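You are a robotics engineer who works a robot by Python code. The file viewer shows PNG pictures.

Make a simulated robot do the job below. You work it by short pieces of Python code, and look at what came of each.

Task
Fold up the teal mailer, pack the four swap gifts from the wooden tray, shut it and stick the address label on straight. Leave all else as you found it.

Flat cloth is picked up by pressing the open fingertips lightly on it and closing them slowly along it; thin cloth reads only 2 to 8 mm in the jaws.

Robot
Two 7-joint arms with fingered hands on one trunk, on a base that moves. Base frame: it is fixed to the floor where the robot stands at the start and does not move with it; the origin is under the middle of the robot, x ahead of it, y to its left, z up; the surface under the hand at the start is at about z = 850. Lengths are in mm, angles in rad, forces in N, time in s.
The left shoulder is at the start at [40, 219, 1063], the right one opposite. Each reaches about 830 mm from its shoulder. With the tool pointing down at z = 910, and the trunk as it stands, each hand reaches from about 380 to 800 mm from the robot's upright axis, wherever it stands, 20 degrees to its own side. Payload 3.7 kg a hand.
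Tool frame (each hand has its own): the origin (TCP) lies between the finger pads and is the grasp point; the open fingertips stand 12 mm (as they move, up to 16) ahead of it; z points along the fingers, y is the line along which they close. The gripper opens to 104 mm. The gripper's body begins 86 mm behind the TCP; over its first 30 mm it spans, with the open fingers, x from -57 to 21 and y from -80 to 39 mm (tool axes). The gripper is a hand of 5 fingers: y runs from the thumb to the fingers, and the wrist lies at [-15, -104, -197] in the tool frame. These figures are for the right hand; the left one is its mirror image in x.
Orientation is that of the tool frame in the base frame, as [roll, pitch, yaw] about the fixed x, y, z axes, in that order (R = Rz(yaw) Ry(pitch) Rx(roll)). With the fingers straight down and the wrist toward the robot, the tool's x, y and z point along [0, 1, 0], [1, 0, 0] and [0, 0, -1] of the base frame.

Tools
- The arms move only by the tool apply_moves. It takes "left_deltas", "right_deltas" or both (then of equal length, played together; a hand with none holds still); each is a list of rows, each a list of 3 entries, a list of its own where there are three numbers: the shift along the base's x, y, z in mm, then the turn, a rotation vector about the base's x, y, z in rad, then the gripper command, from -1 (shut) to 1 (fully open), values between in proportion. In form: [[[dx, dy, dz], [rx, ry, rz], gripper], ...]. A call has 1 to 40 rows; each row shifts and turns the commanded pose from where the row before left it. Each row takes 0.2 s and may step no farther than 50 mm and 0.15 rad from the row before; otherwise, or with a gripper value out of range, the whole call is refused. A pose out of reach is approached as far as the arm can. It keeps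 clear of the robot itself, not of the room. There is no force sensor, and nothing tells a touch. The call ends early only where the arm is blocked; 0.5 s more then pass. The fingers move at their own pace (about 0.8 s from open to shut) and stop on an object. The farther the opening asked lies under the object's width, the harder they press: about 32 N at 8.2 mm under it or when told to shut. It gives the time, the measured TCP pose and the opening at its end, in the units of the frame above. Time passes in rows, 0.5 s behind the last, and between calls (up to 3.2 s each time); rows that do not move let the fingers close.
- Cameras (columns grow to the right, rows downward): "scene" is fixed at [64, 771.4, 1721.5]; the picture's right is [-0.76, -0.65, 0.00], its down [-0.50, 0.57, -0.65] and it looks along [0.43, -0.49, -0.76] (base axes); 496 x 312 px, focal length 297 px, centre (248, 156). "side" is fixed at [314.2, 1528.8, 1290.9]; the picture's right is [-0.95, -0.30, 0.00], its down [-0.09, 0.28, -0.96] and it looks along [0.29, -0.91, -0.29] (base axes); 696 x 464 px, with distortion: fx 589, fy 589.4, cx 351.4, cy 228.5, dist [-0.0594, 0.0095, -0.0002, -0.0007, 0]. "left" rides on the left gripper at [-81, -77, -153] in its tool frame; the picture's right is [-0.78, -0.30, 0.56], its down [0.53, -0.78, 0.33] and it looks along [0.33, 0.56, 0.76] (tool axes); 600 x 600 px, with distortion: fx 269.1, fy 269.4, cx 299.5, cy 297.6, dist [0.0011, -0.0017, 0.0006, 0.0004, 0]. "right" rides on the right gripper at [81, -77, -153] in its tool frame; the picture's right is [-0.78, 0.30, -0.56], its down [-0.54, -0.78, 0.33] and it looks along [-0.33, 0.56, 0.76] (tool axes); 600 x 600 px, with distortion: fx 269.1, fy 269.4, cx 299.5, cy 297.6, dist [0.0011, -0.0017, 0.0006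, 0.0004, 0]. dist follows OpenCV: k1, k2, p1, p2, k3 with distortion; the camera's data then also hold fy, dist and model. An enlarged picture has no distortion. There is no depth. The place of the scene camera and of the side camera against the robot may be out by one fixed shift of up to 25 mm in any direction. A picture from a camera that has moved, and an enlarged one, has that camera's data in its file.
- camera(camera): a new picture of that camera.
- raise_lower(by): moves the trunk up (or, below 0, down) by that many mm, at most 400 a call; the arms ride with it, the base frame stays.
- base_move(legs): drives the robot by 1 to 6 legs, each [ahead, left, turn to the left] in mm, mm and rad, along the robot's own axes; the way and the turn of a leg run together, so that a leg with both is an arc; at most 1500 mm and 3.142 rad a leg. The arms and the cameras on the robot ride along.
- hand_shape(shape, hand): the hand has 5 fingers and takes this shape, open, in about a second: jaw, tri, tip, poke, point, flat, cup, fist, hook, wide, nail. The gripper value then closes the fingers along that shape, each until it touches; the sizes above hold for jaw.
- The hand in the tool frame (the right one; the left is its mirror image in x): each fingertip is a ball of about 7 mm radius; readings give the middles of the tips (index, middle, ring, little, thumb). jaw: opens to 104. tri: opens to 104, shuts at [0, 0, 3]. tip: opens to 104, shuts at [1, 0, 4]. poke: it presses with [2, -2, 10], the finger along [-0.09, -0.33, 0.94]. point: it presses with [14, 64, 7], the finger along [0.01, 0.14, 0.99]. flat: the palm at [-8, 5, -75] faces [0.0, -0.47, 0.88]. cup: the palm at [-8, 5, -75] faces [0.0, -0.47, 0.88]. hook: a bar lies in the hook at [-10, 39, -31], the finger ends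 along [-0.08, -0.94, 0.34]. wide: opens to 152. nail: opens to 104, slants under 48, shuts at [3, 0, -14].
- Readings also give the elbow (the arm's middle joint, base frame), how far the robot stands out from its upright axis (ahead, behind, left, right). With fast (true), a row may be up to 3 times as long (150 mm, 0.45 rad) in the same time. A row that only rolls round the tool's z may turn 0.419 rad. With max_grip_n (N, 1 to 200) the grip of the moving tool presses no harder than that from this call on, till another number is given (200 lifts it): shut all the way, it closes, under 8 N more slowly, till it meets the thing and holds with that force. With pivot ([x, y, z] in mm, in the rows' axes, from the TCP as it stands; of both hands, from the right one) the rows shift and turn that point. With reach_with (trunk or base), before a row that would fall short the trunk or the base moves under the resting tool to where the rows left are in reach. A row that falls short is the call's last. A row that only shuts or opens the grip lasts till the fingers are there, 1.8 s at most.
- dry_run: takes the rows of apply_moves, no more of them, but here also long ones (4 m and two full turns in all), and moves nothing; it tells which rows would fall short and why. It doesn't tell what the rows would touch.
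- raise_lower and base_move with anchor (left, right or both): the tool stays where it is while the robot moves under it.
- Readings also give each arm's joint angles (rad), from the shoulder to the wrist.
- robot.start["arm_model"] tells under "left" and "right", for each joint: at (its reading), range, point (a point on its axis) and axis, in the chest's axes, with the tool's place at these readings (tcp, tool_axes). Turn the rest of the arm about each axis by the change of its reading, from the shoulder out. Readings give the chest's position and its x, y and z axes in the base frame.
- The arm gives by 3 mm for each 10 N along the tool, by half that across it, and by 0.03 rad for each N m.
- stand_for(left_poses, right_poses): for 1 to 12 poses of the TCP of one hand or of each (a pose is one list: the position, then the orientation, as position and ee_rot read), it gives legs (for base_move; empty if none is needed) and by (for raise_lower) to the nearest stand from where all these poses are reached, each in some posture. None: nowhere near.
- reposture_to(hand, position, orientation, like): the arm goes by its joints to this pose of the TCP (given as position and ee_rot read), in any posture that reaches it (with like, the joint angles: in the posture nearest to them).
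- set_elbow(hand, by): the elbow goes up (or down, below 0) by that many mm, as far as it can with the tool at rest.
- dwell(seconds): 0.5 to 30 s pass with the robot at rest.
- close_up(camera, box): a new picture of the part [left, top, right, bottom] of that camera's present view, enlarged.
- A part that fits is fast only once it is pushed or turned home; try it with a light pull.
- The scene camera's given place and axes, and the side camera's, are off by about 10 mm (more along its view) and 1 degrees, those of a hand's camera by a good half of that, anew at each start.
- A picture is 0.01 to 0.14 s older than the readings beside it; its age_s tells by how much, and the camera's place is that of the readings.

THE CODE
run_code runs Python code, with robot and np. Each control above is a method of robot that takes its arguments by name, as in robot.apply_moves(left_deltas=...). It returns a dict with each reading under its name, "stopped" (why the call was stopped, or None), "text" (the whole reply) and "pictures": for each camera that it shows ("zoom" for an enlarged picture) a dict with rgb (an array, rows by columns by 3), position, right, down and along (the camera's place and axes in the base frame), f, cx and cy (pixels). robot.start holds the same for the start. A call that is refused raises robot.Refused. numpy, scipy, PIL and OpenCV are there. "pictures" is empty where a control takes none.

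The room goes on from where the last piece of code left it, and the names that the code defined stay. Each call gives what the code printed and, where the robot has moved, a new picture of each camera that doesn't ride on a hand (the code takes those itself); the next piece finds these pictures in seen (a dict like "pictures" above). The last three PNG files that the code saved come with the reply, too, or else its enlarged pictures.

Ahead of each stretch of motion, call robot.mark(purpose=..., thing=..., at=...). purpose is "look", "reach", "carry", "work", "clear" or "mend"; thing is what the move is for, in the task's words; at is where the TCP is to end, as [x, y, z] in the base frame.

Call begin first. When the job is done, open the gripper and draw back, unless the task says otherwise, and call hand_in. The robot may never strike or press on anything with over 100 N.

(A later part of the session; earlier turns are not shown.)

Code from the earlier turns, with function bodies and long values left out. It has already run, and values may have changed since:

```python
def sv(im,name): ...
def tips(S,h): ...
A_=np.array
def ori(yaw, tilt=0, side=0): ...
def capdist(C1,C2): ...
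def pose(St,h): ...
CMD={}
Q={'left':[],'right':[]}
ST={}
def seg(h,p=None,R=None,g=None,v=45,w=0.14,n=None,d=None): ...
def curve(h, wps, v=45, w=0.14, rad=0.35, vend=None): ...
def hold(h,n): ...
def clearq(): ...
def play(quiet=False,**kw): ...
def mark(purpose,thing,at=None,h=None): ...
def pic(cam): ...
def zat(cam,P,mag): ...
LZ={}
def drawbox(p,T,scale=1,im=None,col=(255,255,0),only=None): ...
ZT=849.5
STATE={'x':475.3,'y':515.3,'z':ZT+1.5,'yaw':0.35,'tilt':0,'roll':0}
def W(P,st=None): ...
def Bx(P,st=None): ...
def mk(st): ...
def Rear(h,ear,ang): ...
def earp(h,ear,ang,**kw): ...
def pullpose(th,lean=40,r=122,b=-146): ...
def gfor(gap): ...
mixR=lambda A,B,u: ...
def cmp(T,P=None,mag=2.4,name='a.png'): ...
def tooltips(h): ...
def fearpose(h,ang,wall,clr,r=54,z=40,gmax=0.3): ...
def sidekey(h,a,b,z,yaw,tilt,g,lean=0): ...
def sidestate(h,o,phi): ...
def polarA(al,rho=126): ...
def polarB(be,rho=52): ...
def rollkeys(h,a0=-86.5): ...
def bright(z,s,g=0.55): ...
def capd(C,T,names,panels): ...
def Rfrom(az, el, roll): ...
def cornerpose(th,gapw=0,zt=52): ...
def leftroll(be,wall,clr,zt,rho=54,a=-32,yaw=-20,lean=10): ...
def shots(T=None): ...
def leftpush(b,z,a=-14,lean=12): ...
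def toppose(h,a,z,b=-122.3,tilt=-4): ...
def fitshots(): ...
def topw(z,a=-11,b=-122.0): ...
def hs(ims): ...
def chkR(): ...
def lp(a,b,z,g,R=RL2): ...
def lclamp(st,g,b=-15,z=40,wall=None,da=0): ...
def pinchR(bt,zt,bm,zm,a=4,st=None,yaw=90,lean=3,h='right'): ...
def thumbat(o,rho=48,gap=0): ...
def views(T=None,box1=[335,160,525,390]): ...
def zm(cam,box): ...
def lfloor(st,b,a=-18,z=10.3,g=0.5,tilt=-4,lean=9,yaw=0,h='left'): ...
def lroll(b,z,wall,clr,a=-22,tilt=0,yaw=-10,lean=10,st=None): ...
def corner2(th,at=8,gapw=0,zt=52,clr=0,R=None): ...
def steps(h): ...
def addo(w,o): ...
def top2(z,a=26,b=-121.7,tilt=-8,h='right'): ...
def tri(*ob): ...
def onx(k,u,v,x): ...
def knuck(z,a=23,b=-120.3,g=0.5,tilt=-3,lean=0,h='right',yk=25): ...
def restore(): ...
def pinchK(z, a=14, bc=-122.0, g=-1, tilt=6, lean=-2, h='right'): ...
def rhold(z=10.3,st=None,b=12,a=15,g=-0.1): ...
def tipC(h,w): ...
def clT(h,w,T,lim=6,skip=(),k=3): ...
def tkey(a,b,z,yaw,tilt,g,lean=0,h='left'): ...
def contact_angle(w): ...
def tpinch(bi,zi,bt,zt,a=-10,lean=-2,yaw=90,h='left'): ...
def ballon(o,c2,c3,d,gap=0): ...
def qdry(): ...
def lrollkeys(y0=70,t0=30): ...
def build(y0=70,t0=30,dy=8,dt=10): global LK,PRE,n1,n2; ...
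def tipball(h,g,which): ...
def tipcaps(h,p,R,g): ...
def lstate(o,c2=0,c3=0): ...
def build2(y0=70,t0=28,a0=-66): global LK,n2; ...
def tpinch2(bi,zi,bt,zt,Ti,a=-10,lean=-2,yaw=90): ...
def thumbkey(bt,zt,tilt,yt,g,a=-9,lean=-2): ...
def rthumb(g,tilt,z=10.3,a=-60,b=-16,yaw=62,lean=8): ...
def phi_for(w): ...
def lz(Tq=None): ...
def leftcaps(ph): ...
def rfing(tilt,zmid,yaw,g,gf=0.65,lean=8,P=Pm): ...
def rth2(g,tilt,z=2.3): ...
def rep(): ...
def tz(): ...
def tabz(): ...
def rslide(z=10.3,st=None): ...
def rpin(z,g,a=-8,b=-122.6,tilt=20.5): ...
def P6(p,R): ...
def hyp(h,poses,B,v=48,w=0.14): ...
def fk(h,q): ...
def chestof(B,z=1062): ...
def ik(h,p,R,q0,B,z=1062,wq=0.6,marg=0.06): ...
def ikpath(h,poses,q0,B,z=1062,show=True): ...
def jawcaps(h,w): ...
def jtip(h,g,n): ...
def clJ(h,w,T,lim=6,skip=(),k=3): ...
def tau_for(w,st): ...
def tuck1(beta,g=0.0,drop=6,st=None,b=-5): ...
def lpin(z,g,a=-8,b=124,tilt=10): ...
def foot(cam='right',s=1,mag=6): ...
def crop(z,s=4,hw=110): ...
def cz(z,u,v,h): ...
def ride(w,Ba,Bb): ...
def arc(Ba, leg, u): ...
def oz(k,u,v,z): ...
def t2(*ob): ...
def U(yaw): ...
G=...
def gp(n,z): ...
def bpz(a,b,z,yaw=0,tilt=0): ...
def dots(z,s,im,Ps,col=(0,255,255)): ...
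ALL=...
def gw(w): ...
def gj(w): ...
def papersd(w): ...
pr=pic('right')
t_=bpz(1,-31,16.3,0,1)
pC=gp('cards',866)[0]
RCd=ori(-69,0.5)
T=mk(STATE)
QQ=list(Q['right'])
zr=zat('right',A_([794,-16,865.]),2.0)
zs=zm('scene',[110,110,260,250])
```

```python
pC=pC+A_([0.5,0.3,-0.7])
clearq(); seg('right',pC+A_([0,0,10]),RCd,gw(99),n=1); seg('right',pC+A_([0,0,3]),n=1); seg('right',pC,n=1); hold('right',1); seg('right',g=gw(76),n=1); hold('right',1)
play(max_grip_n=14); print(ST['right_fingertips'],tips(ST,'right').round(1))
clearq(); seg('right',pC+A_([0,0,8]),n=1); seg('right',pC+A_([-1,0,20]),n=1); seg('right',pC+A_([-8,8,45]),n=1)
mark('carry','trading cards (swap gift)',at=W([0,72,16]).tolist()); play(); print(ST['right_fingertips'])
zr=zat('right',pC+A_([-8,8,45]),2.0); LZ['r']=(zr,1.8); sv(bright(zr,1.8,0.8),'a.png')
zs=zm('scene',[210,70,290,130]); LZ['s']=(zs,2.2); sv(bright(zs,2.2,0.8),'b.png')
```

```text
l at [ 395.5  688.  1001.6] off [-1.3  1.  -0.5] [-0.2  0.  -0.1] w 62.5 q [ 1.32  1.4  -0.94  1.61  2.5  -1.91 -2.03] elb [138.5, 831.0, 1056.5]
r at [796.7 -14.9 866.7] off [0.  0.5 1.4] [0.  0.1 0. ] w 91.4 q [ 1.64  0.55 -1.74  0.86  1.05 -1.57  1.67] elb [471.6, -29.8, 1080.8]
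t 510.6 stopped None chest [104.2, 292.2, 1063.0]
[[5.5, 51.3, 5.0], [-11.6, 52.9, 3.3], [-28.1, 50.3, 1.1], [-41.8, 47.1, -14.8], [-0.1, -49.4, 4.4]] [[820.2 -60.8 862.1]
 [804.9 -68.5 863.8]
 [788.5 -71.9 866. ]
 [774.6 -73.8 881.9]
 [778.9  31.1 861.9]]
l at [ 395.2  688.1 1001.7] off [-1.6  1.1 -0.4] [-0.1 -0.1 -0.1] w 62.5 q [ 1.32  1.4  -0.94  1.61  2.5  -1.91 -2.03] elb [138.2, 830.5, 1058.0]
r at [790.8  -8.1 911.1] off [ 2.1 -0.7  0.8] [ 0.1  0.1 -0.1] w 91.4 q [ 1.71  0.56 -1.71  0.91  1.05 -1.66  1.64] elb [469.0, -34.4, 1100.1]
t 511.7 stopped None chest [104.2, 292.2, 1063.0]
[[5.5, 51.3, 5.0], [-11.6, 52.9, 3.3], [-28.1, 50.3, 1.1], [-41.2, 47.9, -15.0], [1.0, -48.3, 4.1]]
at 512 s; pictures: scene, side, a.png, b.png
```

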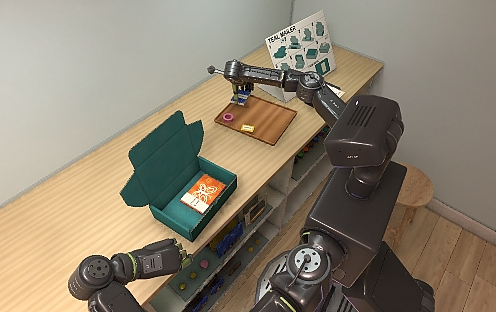

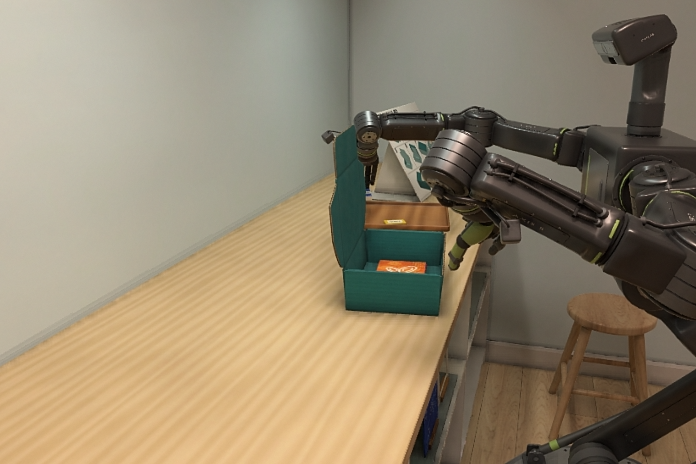

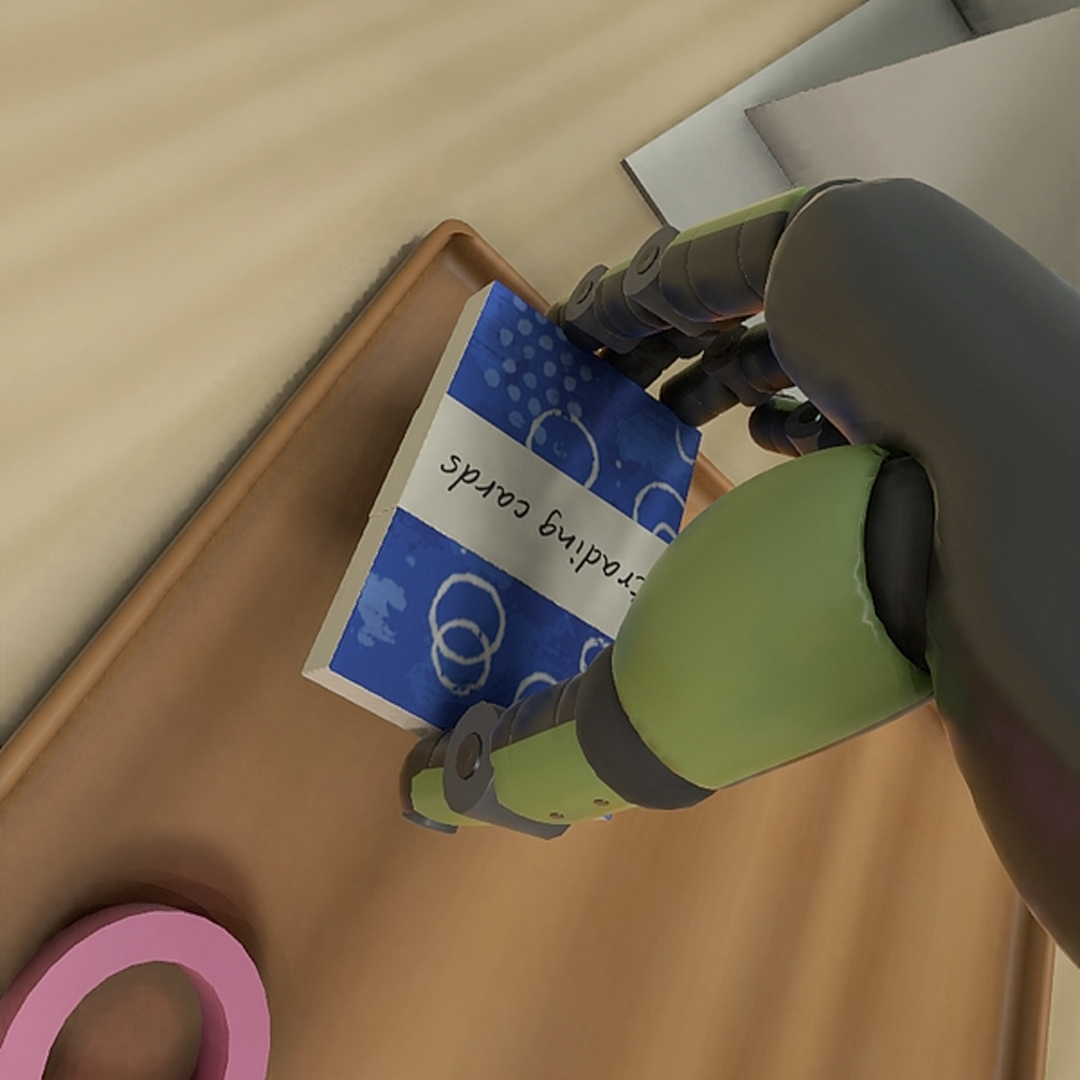

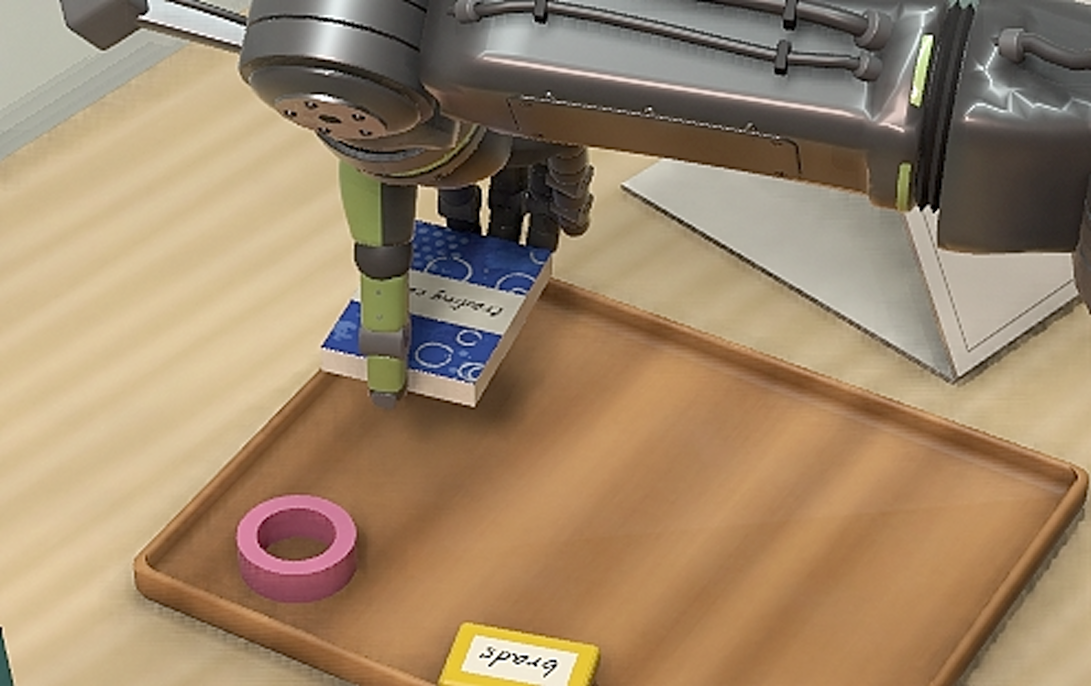

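```python
p_,R_=pose(ST,'right')[:2]; loc={}
for nm,r_,s_ in (('C2',(328,668),(322,349)),('C4',(701,431),(552,252)),('C1',(610,818),(474,383))):
    P,e=t2(('r',*r_),('s',*s_)); loc[nm]=(P-p_)@R_; print(nm,P,e,loc[nm].round(1))
cen=(loc['C2']+loc['C4'])/2; print(cen.round(1))
zs=zm('scene',[150,165,240,235]); LZ['s']=(zs,2.4); sv(bright(zs,2.4,0.8),'b.png')
T=mk(STATE); gC=gw(76)
clearq(); bC=71.5-cen[0]
curve('right',[(A_([640,170,970.]),ori(-28),gC),bpz(-12,-170,122,-4,1)+(gC,),bpz(-2,bC-10,112,0,1)+(gC,),bpz(2,bC,80,0,1)+(gC,)],v=45,vend=15)
print(len(Q['right']),steps('right'),qdry())
CL=tipcaps('left',*CMD['left'])
for w in Q['right']+[bpz(2,bC,45,0,1),bpz(2,bC,15,0,1)]:
    print(Bx(w[0]).round(0),clJ('right',(w[0],w[1],gj(92)),T,lim=25,k=2),capdist(jawcaps('right',(w[0],w[1],gj(92))),CL))
```

```text
C2 [802.7  41.  909. ] 0.5 [ 28.6 -41.6   1.8]
C4 [774.6 -65.1 909. ] 0.0 [-35.5  47.4   2.4]
C1 [743.4  18.9 910. ] 0.4 [-34.6 -42.1   0.9]
[-3.4  2.9  2.1]
16 (np.float64(44.40133427999479), np.float64(0.1381374844000837)) every row is in reach
[ 134. -477.   72.] [] (np.float64(562.0), 'wrist', 'litKP')
[ 111. -440.   83.] [] (np.float64(524.4), 'wrist', 'litKP')
[  89. -404.   94.] [] (np.float64(489.7), 'wrist', 'litKP')
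[  66. -367.  105.] [] (np.float64(458.2), 'wrist', 'litKP')
[  45. -330.  115.] [] (np.float64(417.5), 'cam', 'litKP')
[  28. -293.  120.] [] (np.float64(374.6), 'cam', 'litKP')
[  16. -257.  121.] [] (np.float64(336.1), 'cam', 'litKP')
[   4. -221.  121.] [] (np.float64(301.1), 'cam', 'litKP')
[  -6. -179.  121.] [] (np.float64(264.0), 'cam', 'litKP')
[ -10. -135.  120.] [] (np.float64(224.8), 'cam', 'litKP')
[ -9. -90. 119.] [] (np.float64(184.3), 'cam', 'litKP')
[ -7. -46. 117.] [] (np.float64(144.9), 'cam', 'litKP')
[ -5.  -2. 115.] [] (np.float64(107.7), 'cam', 'litKP')
[ -3.  42. 113.] [] (np.float64(73.7), 'cam', 'littleM')
[-0. 69. 99.] [(24.5, 'middleD', 'lid')] (np.float64(49.6), 'cam', 'littleM')
[ 2. 75. 80.] [(20.9, 'middleD', 'lid'), (21.5, 'ring', 'lid')] (np.float64(42.4), 'cam', 'litK')
[ 2. 75. 45.] [(18.5, 'middleD', 'back'), (19.1, 'ringD', 'back')] (np.float64(35.0), 'cam', 'litK')
[ 2. 75. 15.] [(1.4, 'middle', 'floor'), (1.5, 'thumb', 'floor')] (np.float64(42.1), 'cam', 'litK')
at 512 s; pictures: scene, side, b.png
```

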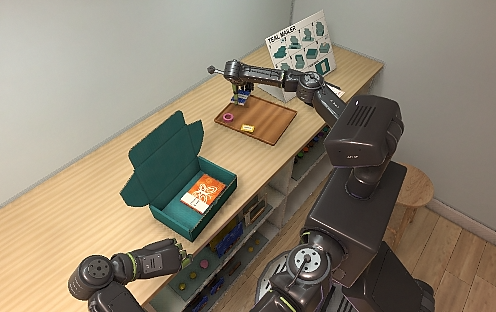

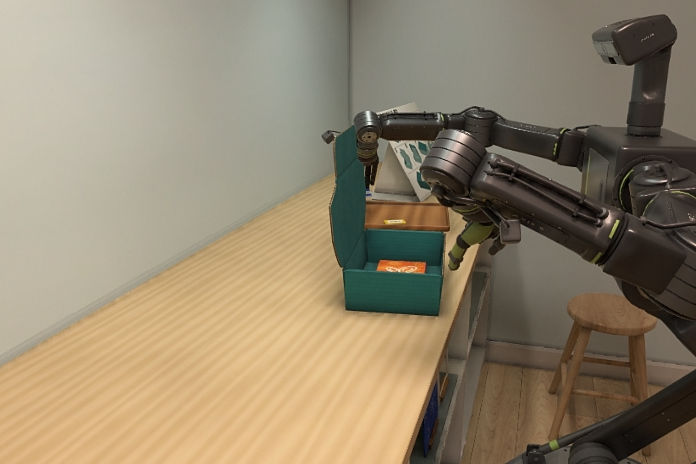

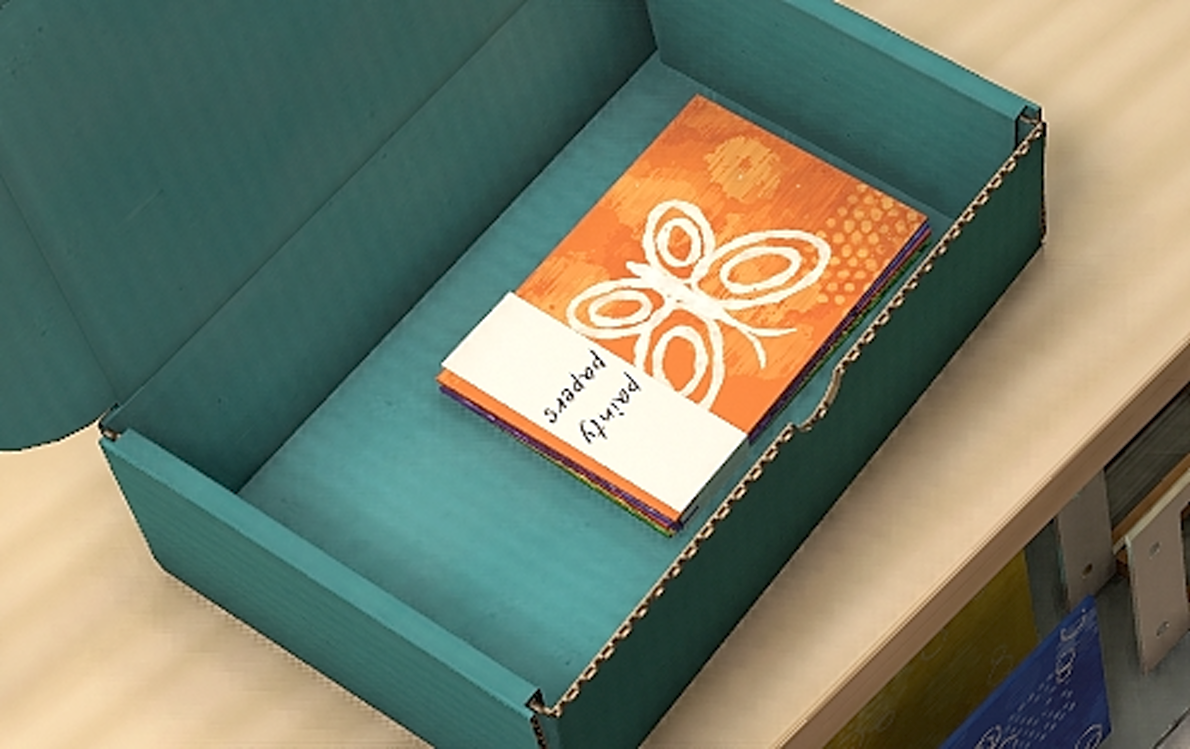

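```python
print('papers',[Bx(oz('s',*q,ZT+14.5)).round(1) for q in ((438,378),(676,520),(697,95),(928,218))])
play(); print(ST['right_fingertips'])
pr=pic('right'); LZ['r']=(pr,2); sv(drawbox(pr,mk(STATE),2,bright(pr,2,0.7)),'a.png')
zs=zm('scene',[150,165,240,235]); LZ['s']=(zs,2.4); sv(bright(zs,2.4,0.8),'b.png')
```

```text
papers [array([45.8, 32.3, 14.5]), array([-51.9,  32.1,  14.5]), array([  46.4, -104.8,   14.5]), array([ -51.8, -105.3,   14.5])]
l at [ 395.3  687.9 1001.8] off [-1.5  0.9 -0.3] [-0.1 -0.1 -0.1] w 62.5 q [ 1.33  1.39 -0.93  1.62  2.5  -1.91 -2.01] elb [142.1, 829.6, 1055.7]
r at [552.  553.7 930.6] off [-0.7  0.4  1.1] [-0.1  0.1 -0.3] w 91.2 q [ 1.79 -0.28 -1.6   1.22  1.14 -1.52  1.52] elb [445.4, 229.3, 1126.2]
t 515.5 stopped None chest [102.8, 295.0, 1062.6]
[[5.5, 51.3, 5.0], [-11.6, 52.9, 3.3], [-28.1, 50.3, 1.1], [-41.5, 49.1, -15.0], [0.3, -48.4, 3.7]]
at 515 s; pictures: scene, side, a.png, b.png
```

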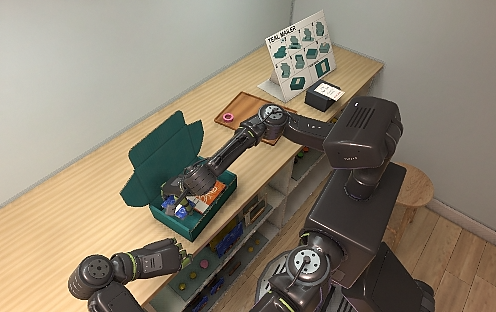

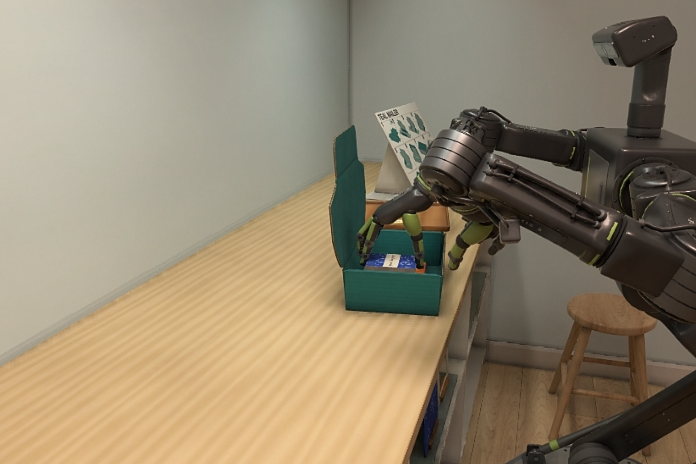

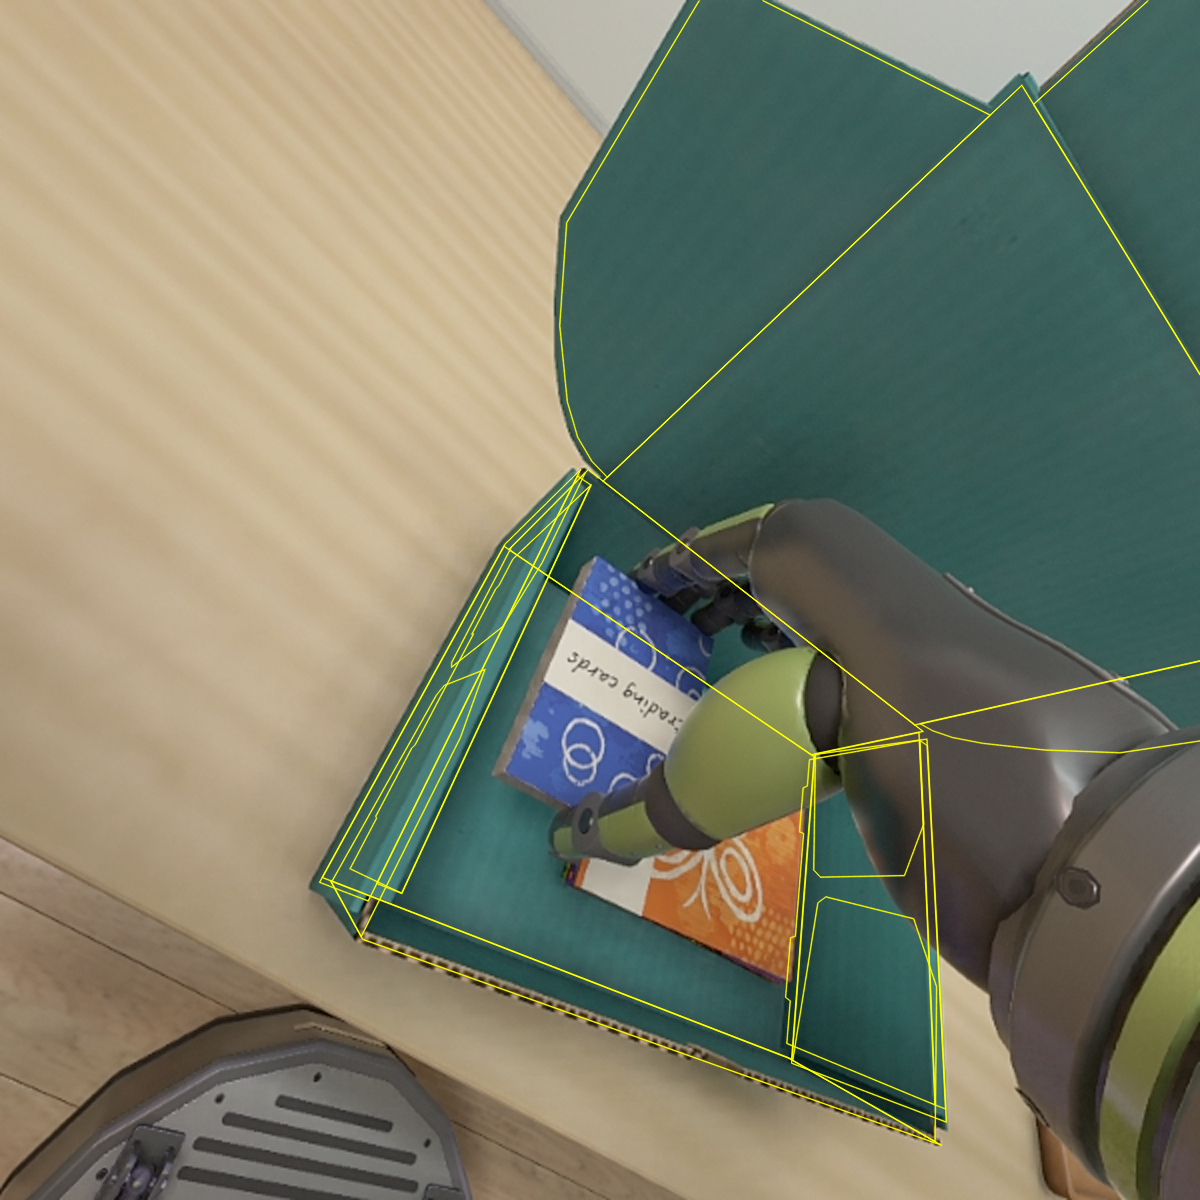

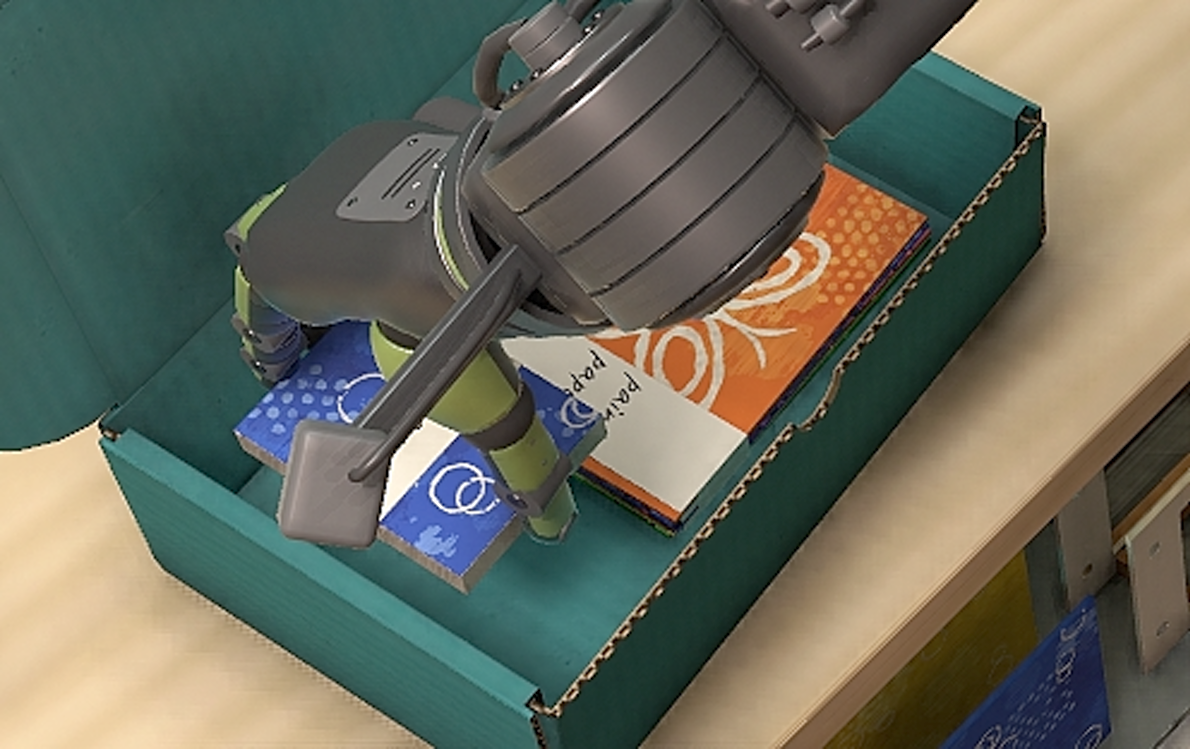

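```python
clearq(); t_=bpz(1,73.5,15.8,0,1); curve('right',[t_+(gC,)],v=25,vend=6); print(steps('right'),qdry()); play()
print(Bx(tips(ST,'right')).round(1))
G['tape']=(A_([768,94.8,0]),-35,2.5); pTp=gp('tape',867)[0]; RTp=ori(-35,0.5)
clearq(); seg('right',g=gw(101),n=1); seg('right',bpz(1,73.5,34)[0],n=1)
curve('right',[bpz(-2,70,100,0,1)+(gw(95),),bpz(-12,-170,118,-8,1)+(gw(75),),(A_([670,215,950.]),ori(-22),gw(62)),(pTp+A_([-6,6,60]),RTp,gw(58)),(pTp+A_([0,0,28]),RTp,gw(58))],v=45,vend=10)
print(len(Q['right']),steps('right'),qdry()); QQ=list(Q['right'])
for w in Q['right']: print(w[0].round(0),Bx(w[0]).round(0),clJ('right',(w[0],w[1],gj((w[2]+1)*76)),T,lim=20,k=2))
pr=pic('right'); LZ['r']=(pr,2); sv(drawbox(pr,mk(STATE),2,bright(pr,2,0.7)),'a.png')
```

```text
(np.float64(24.363304169521832), np.float64(1.748223473168676e-18)) every row is in reach
l at [ 395.2  688.4 1001.8] off [-1.6  1.4 -0.3] [-0.2  0.  -0.1] w 62.5 q [ 1.33  1.39 -0.93  1.61  2.5  -1.91 -2.01] elb [142.1, 829.6, 1055.7]
r at [550.8 551.4 865.3] off [-1.1 -0.4  0. ] [-0.   0.2 -0.3] w 91.2 q [ 1.6  -0.27 -1.61  1.25  0.95 -1.52  1.56] elb [454.4, 226.4, 1073.3]
t 516.7 stopped None chest [102.8, 295.1, 1062.5]
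[[ 51.2  78.5  11.5]
 [ 52.7  61.4  13.3]
 [ 50.   44.9  15.4]
 [ 48.5  31.5  31.5]
 [-48.5  73.8  11.4]]
17 (np.float64(44.62611431361317), np.float64(0.1243727623961258)) every row is in reach
[552. 552. 865.] [ 1. 73. 16.] [(2.3, 'middle', 'floor'), (2.3, 'thumb', 'floor')]
[552. 552. 884.] [ 1. 73. 34.] [(15.0, 'ring', 'back'), (15.6, 'middleD', 'back')]
[550. 549. 928.] [-1. 71. 79.] []
[552. 518. 952.] [ -3.  40. 102.] []
[557. 473. 955.] [ -5.  -5. 106.] []
[561. 429. 958.] [ -7. -49. 109.] []
[566. 385. 962.] [ -9. -94. 112.] []
[571. 341. 965.] [ -10. -138.  115.] []
[588. 300. 964.] [   1. -181.  115.] []
[617. 266. 960.] [  25. -218.  110.] []
[649. 235. 954.] [  52. -253.  104.] []
[679. 203. 948.] [  78. -289.   98.] []
[708. 170. 941.] [ 102. -327.   91.] []
[736. 136. 934.] [ 125. -364.   84.] []
[760. 108. 927.] [ 144. -396.   78.] []
[767.  99. 908.] [ 150. -405.   58.] []
[769.  97. 895.] [ 152. -408.   46.] []
at 517 s; pictures: scene, side, a.png
```

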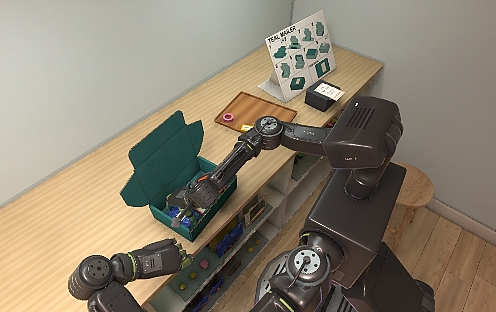

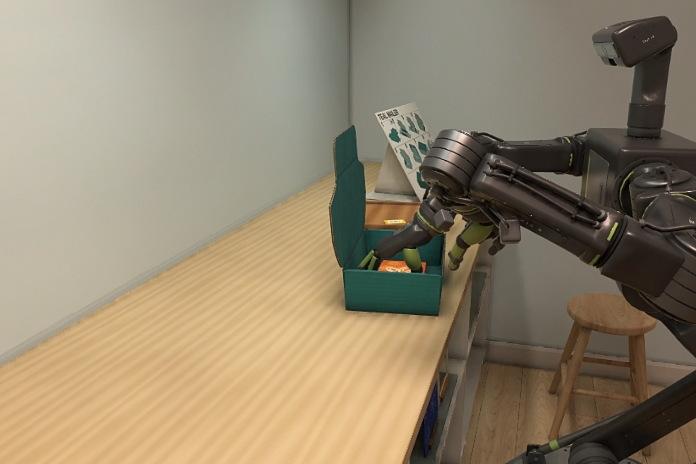

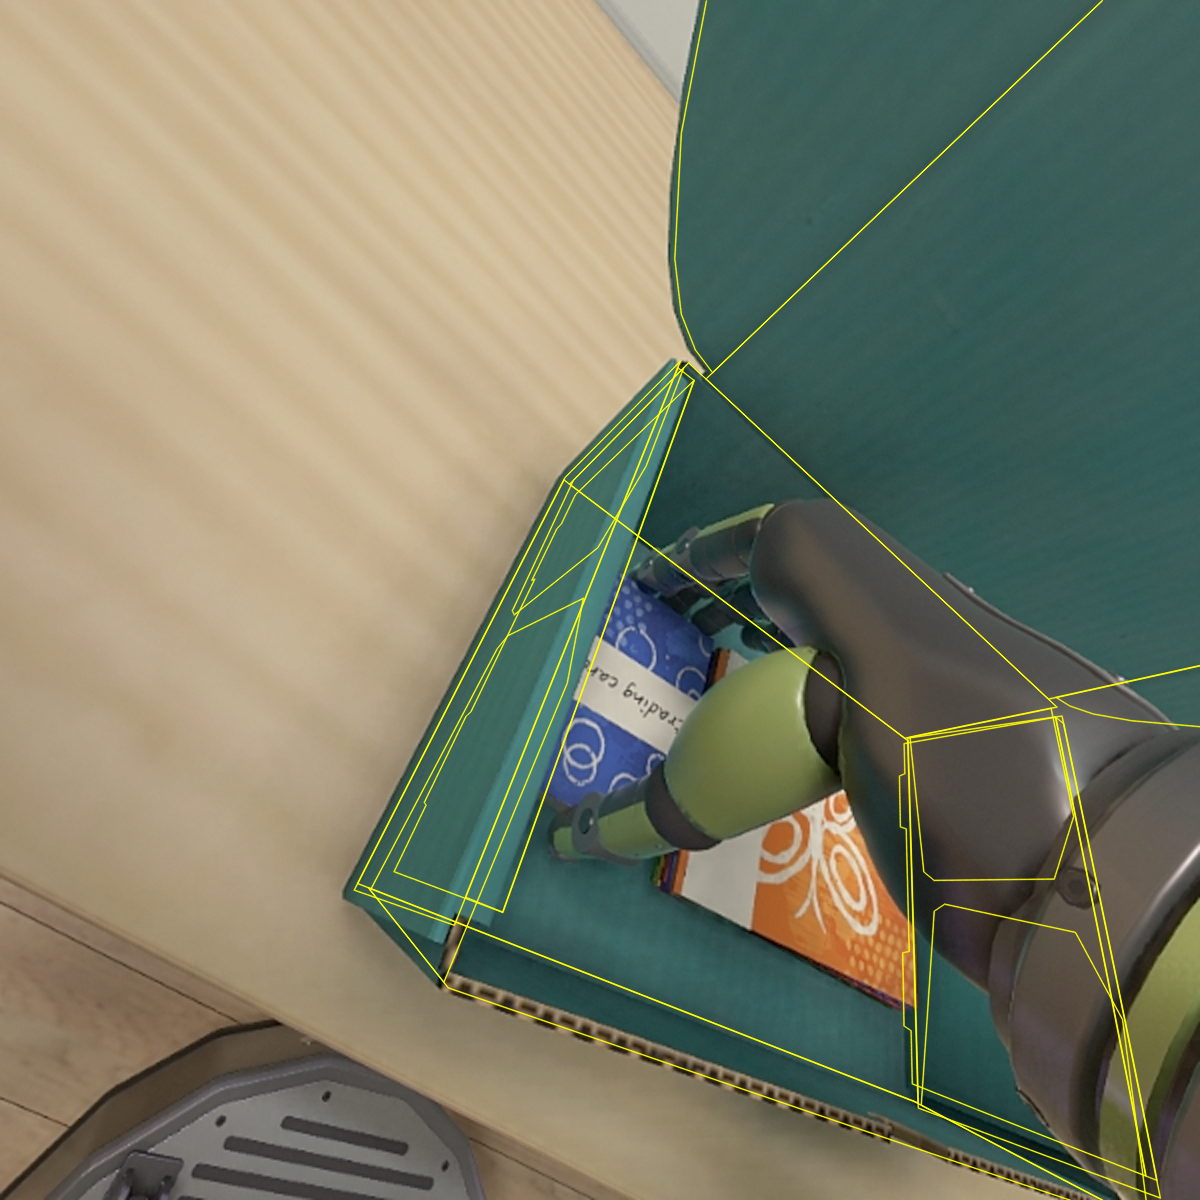

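```python
clearq(); Q['right']+=QQ[:1]; mark('clear','trading cards (swap gift)',h='right'); play()
clearq(); Q['right']+=QQ[1:]; mark('reach','washi tape roll (swap gift)',at=pTp.tolist()); play()
print(ST['right_fingertips'],tips(ST,'right').round(1))
zr=zat('right',A_([768,95,865.]),2.5); LZ['r']=(zr,1.8); tp=tips(ST,'right')
sv(dots(zr,1.8,bright(zr,1.8,0.8),[(768,94.8,869.5)]+[(x,y,862) for x,y,_ in tp]),'a.png')
zs=zm('scene',[110,110,260,250]); sv(drawbox(zs,mk(STATE),2.2,bright(zs,2.2,0.8)),'b.png')
```

```text
l at [ 395.4  688.2 1001.5] off [-1.4  1.2 -0.6] [-0.2  0.  -0.1] w 62.5 q [ 1.33  1.39 -0.93  1.62  2.5  -1.91 -2.01] elb [142.1, 829.6, 1055.7]
r at [551.2 551.7 865. ] off [-0.7 -0.1 -0.3] [-0.   0.1 -0.3] w 96.8 q [ 1.6  -0.28 -1.61  1.25  0.95 -1.52  1.56] elb [456.0, 225.9, 1067.0]
t 517.7 stopped None chest [102.9, 295.1, 1062.6]
l at [ 395.3  688.  1001.7] off [-1.5  1.  -0.4] [-0.2  0.  -0.1] w 62.5 q [ 1.32  1.4  -0.94  1.61  2.5  -1.91 -2.02] elb [143.0, 830.3, 1057.9]
r at [769.4  95.9 894.9] off [-0.  -0.9 -0.1] [ 0.  -0.2  0.2] w 57.3 q [ 1.65  0.65 -1.61  1.34  0.98 -1.5   1.45] elb [457.2, -55.6, 1086.3]
t 521.4 stopped None chest [104.0, 293.4, 1062.3]
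[[4.8, 36.8, 4.1], [-11.6, 36.3, 3.6], [-26.7, 37.1, 0.4], [-42.2, 35.2, -11.1], [0.3, -37.4, 2.6]] [[802.4  78.8 891.2]
 [792.6  65.7 891.7]
 [784.7  52.8 894.9]
 [774.1  41.2 906.3]
 [738.9 117.5 891.9]]
at 521 s; pictures: scene, side, a.png, b.png
```

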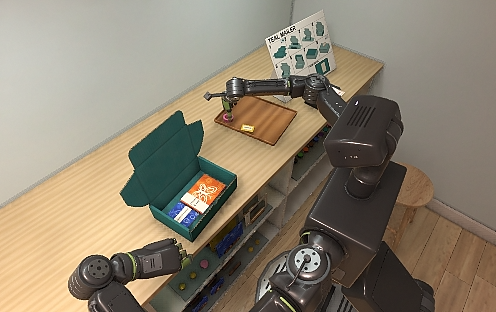

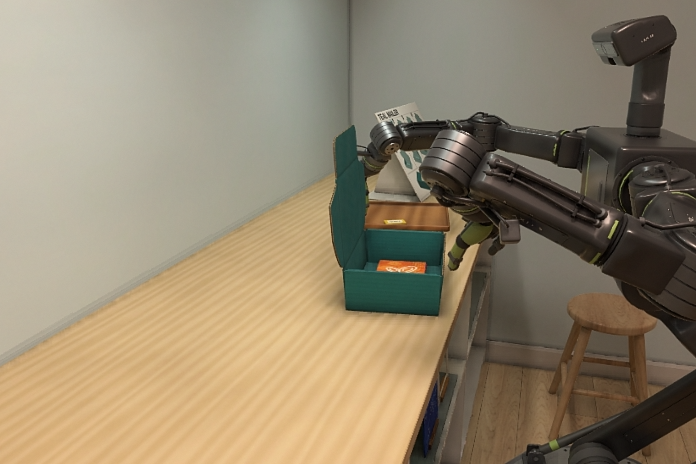

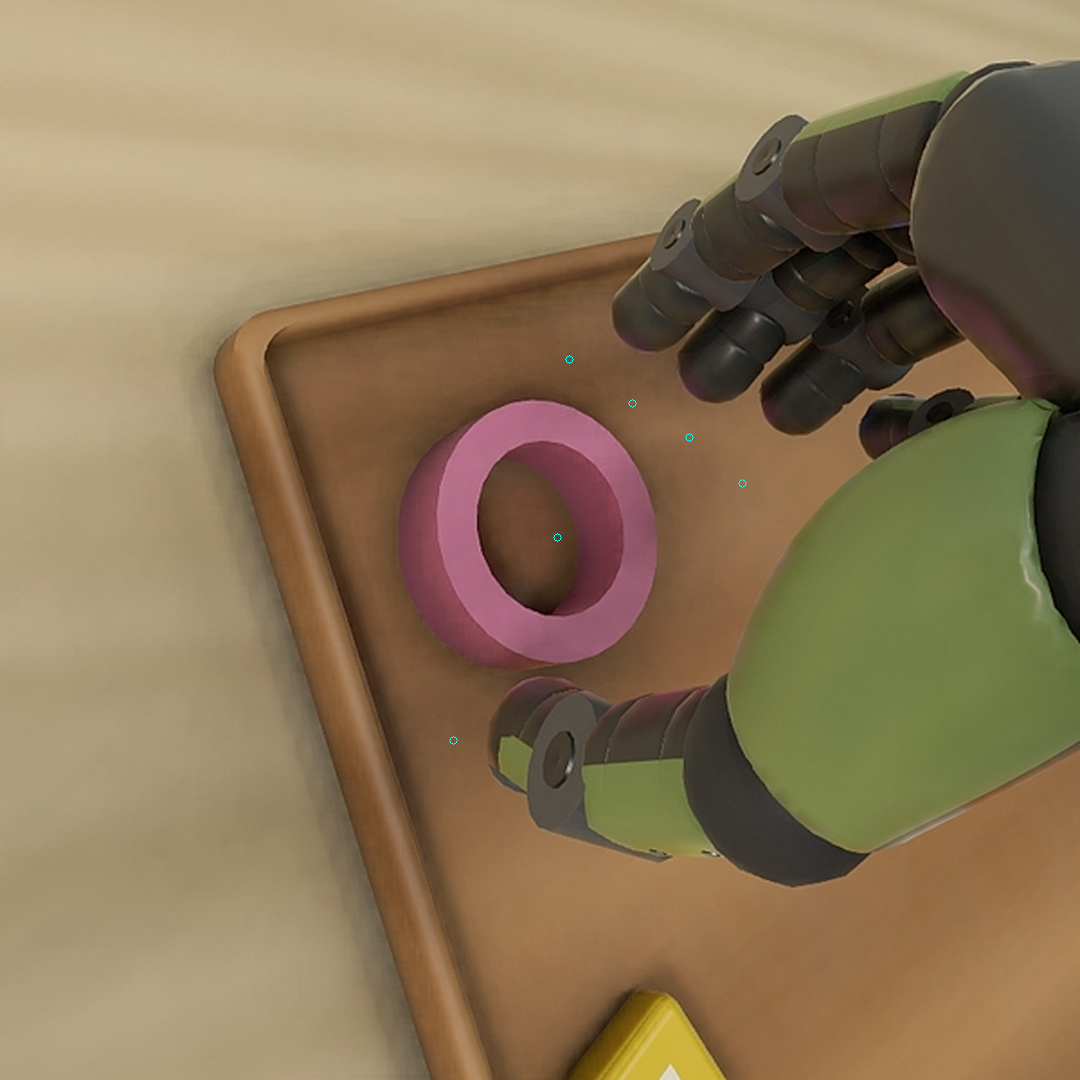

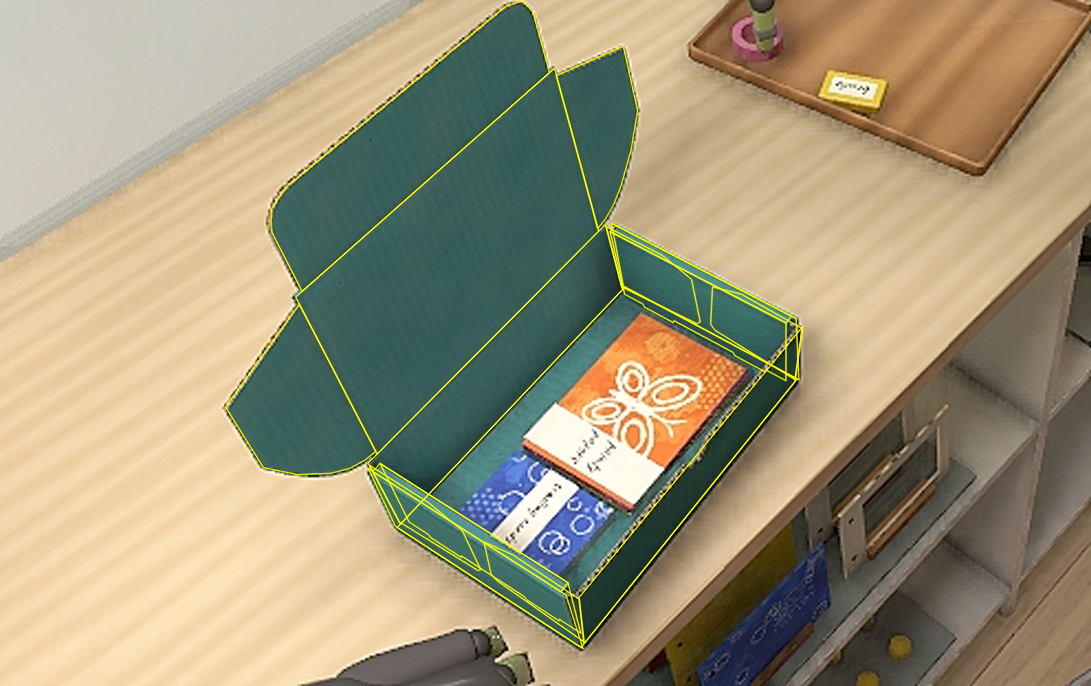

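```python
c_=oz('r',548,531,869.5); print(c_); G['tape']=(A_([c_[0],c_[1],0]),-35,1.5); pTp=gp('tape',866.8)[0]+U(-35)*0.8+A_([0,0.8,0])
clearq(); seg('right',pTp+A_([0,0,12]),RTp,gw(54),n=1); seg('right',pTp+A_([0,0,3]),n=1); seg('right',pTp,n=1); hold('right',1); seg('right',g=gw(35),n=1); hold('right',1)
play(max_grip_n=9); print(ST['right_fingertips'],tips(ST,'right').round(1))
zT=ST['right_position'][2]-854
zr=zat('right',A_([768,95,865.]),2.5); sv(bright(zr,1.5,0.8),'a.png')
```

```text
[769.2   96.34 869.5 ]
l at [ 395.4  688.1 1001.6] off [-1.4  1.1 -0.5] [-0.2  0.  -0.1] w 62.5 q [ 1.32  1.4  -0.94  1.61  2.5  -1.91 -2.02] elb [143.0, 830.3, 1057.9]
r at [770.9  97.5 867.6] off [ 0.2 -0.4  0.8] [ 0.  -0.2  0.3] w 40.0 q [ 1.6   0.64 -1.62  1.33  0.95 -1.47  1.47] elb [457.8, -54.0, 1070.4]
t 523.6 stopped None chest [103.8, 293.5, 1062.3]
[[6.1, 25.9, 3.3], [-11.0, 27.6, 3.9], [-27.4, 21.3, 0.1], [-42.9, 24.8, -12.3], [0.5, -27.7, 2.8]] [[795.7  87.8 864.6]
 [787.4  72.7 864. ]
 [772.8  62.8 867.7]
 [766.8  48.2 880.1]
 [748.4 113.6 864.5]]
at 524 s; pictures: scene, side, a.png
```

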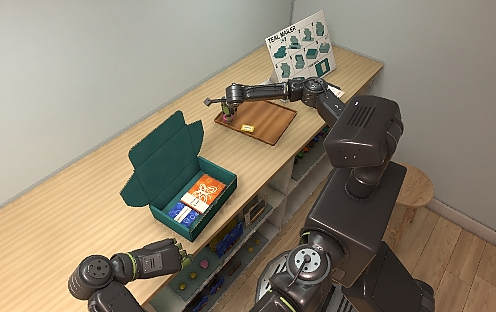

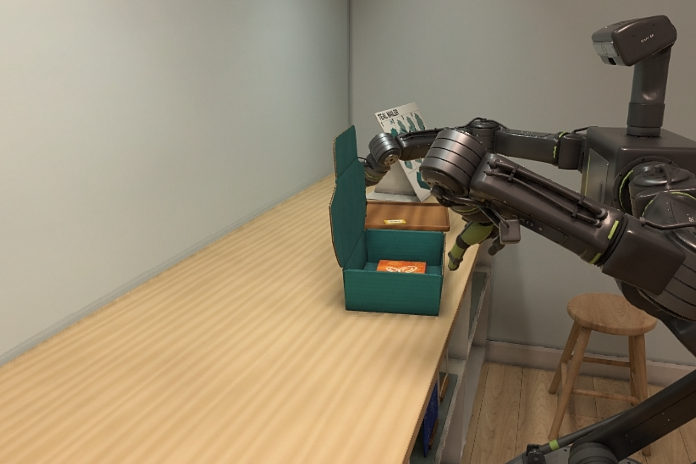

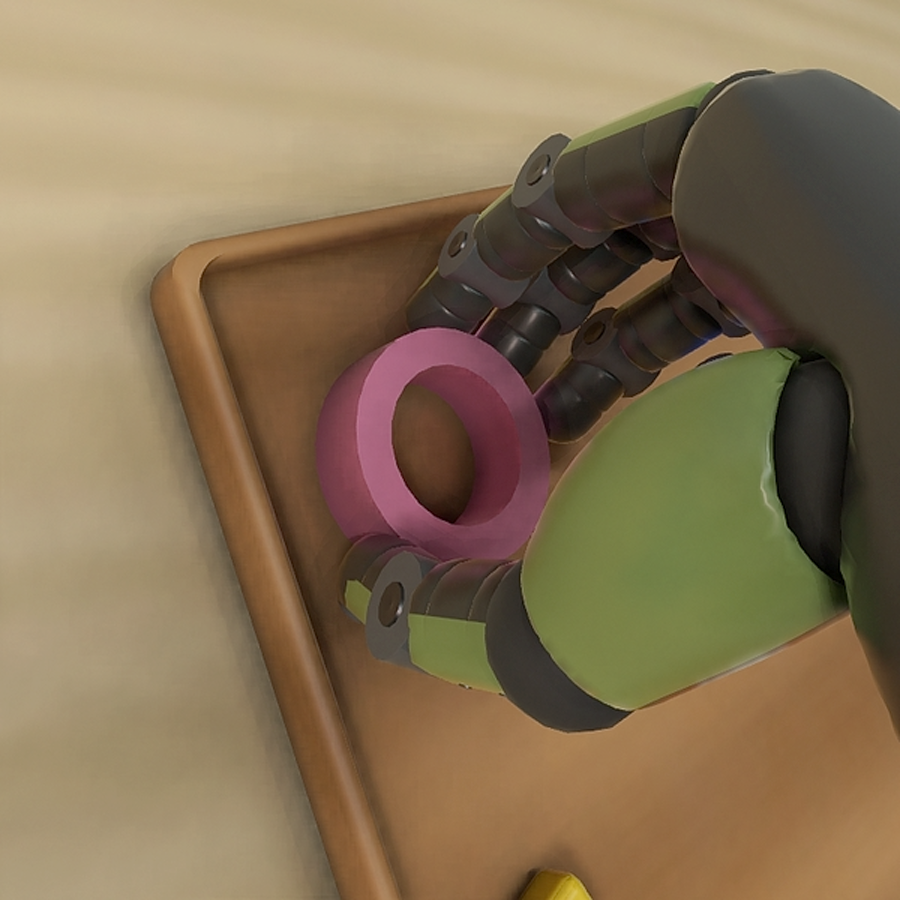

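```python
gT=gw(35); clearq(); seg('right',pTp+A_([0,0,8]),n=1); seg('right',pTp+A_([0,0,22]),n=1)
curve('right',[(pTp+A_([-15,15,65]),RTp,gT),(A_([660,225,955.]),ori(-22),gT),bpz(-4,-150,118,-12,0.5)+(gT,),bpz(4,-12,100,-10,0.5)+(gT,),bpz(5,-3,55,-10,0.5)+(gT,),bpz(5,-3,29.3,-10,0.5)+(gT,)],v=45,vend=7)
print(len(Q['right']),steps('right'),qdry())
print([ (Bx(w[0]).round(0).tolist(),clJ('right',(w[0],w[1],gj(42)),T,lim=24,k=1,skip=('table',))) for w in Q['right'] if clJ('right',(w[0],w[1],gj(42)),T,lim=24,k=1,skip=('table',))])
```

```text
16 (np.float64(43.67334694818936), np.float64(0.10082192460014816)) every row is in reach
[([5.0, -3.0, 38.0], [(23.9, 'middle', 'floor')]), ([5.0, -3.0, 29.0], [(15.0, 'middle', 'floor')])]
at 524 s; pictures: scene, side
```

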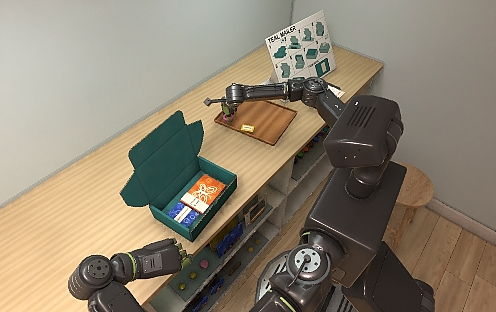

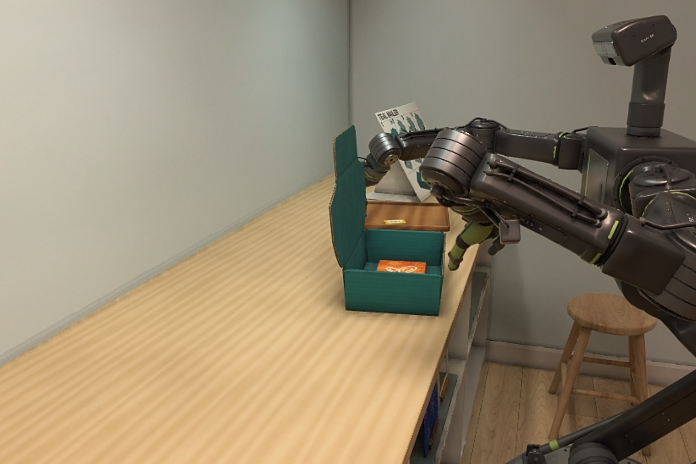

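```python
clearq(); seg('right',pTp+A_([0,0,8]),n=1); seg('right',pTp+A_([0,0,22]),n=1)
curve('right',[(pTp+A_([-15,15,65]),RTp,gT),(A_([660,225,955.]),ori(-22),gT),bpz(-4,-150,118,-12,0.5)+(gT,),bpz(3,-6,100,-10,0.5)+(gT,),bpz(3,5,55,-10,0.5)+(gT,),bpz(3,5,29.5,-10,0.5)+(gT,)],v=45,vend=7)
print(steps('right'),qdry()); mark('carry','washi tape roll (swap gift)',h='right'); play(); print(Bx(tips(ST,'right')).round(1))
zr=zat('right',W([3,3,25]),2.0); sv(bright(zr,1.5,0.7),'a.png'); zs=zm('scene',[150,165,240,235]); sv(bright(zs,2.0,0.8),'b.png')
```

```text
(np.float64(44.1310323175797), np.float64(0.10238584976799406)) every row is in reach
l at [ 395.3  688.3 1001.5] off [-1.5  1.3 -0.6] [-0.2  0.  -0.1] w 62.5 q [ 1.33  1.39 -0.93  1.62  2.5  -1.91 -2.02] elb [143.8, 829.3, 1057.8]
r at [563.5 483.6 879.8] off [-0.  -0.7  0.8] [ 0.2 -0.1 -0.1] w 37.8 q [ 1.66 -0.1  -1.62  1.46  1.02 -1.62  1.74] elb [473.5, 175.0, 1092.1]
t 527.3 stopped None chest [104.2, 294.9, 1061.4]
[[ 27.1   6.2  26.9]
 [ 28.2 -11.3  26.7]
 [ 19.1 -25.4  30. ]
 [ 16.7 -42.   41.7]
 [-25.2   9.2  26.6]]
at 527 s; pictures: scene, side, a.png, b.png
```

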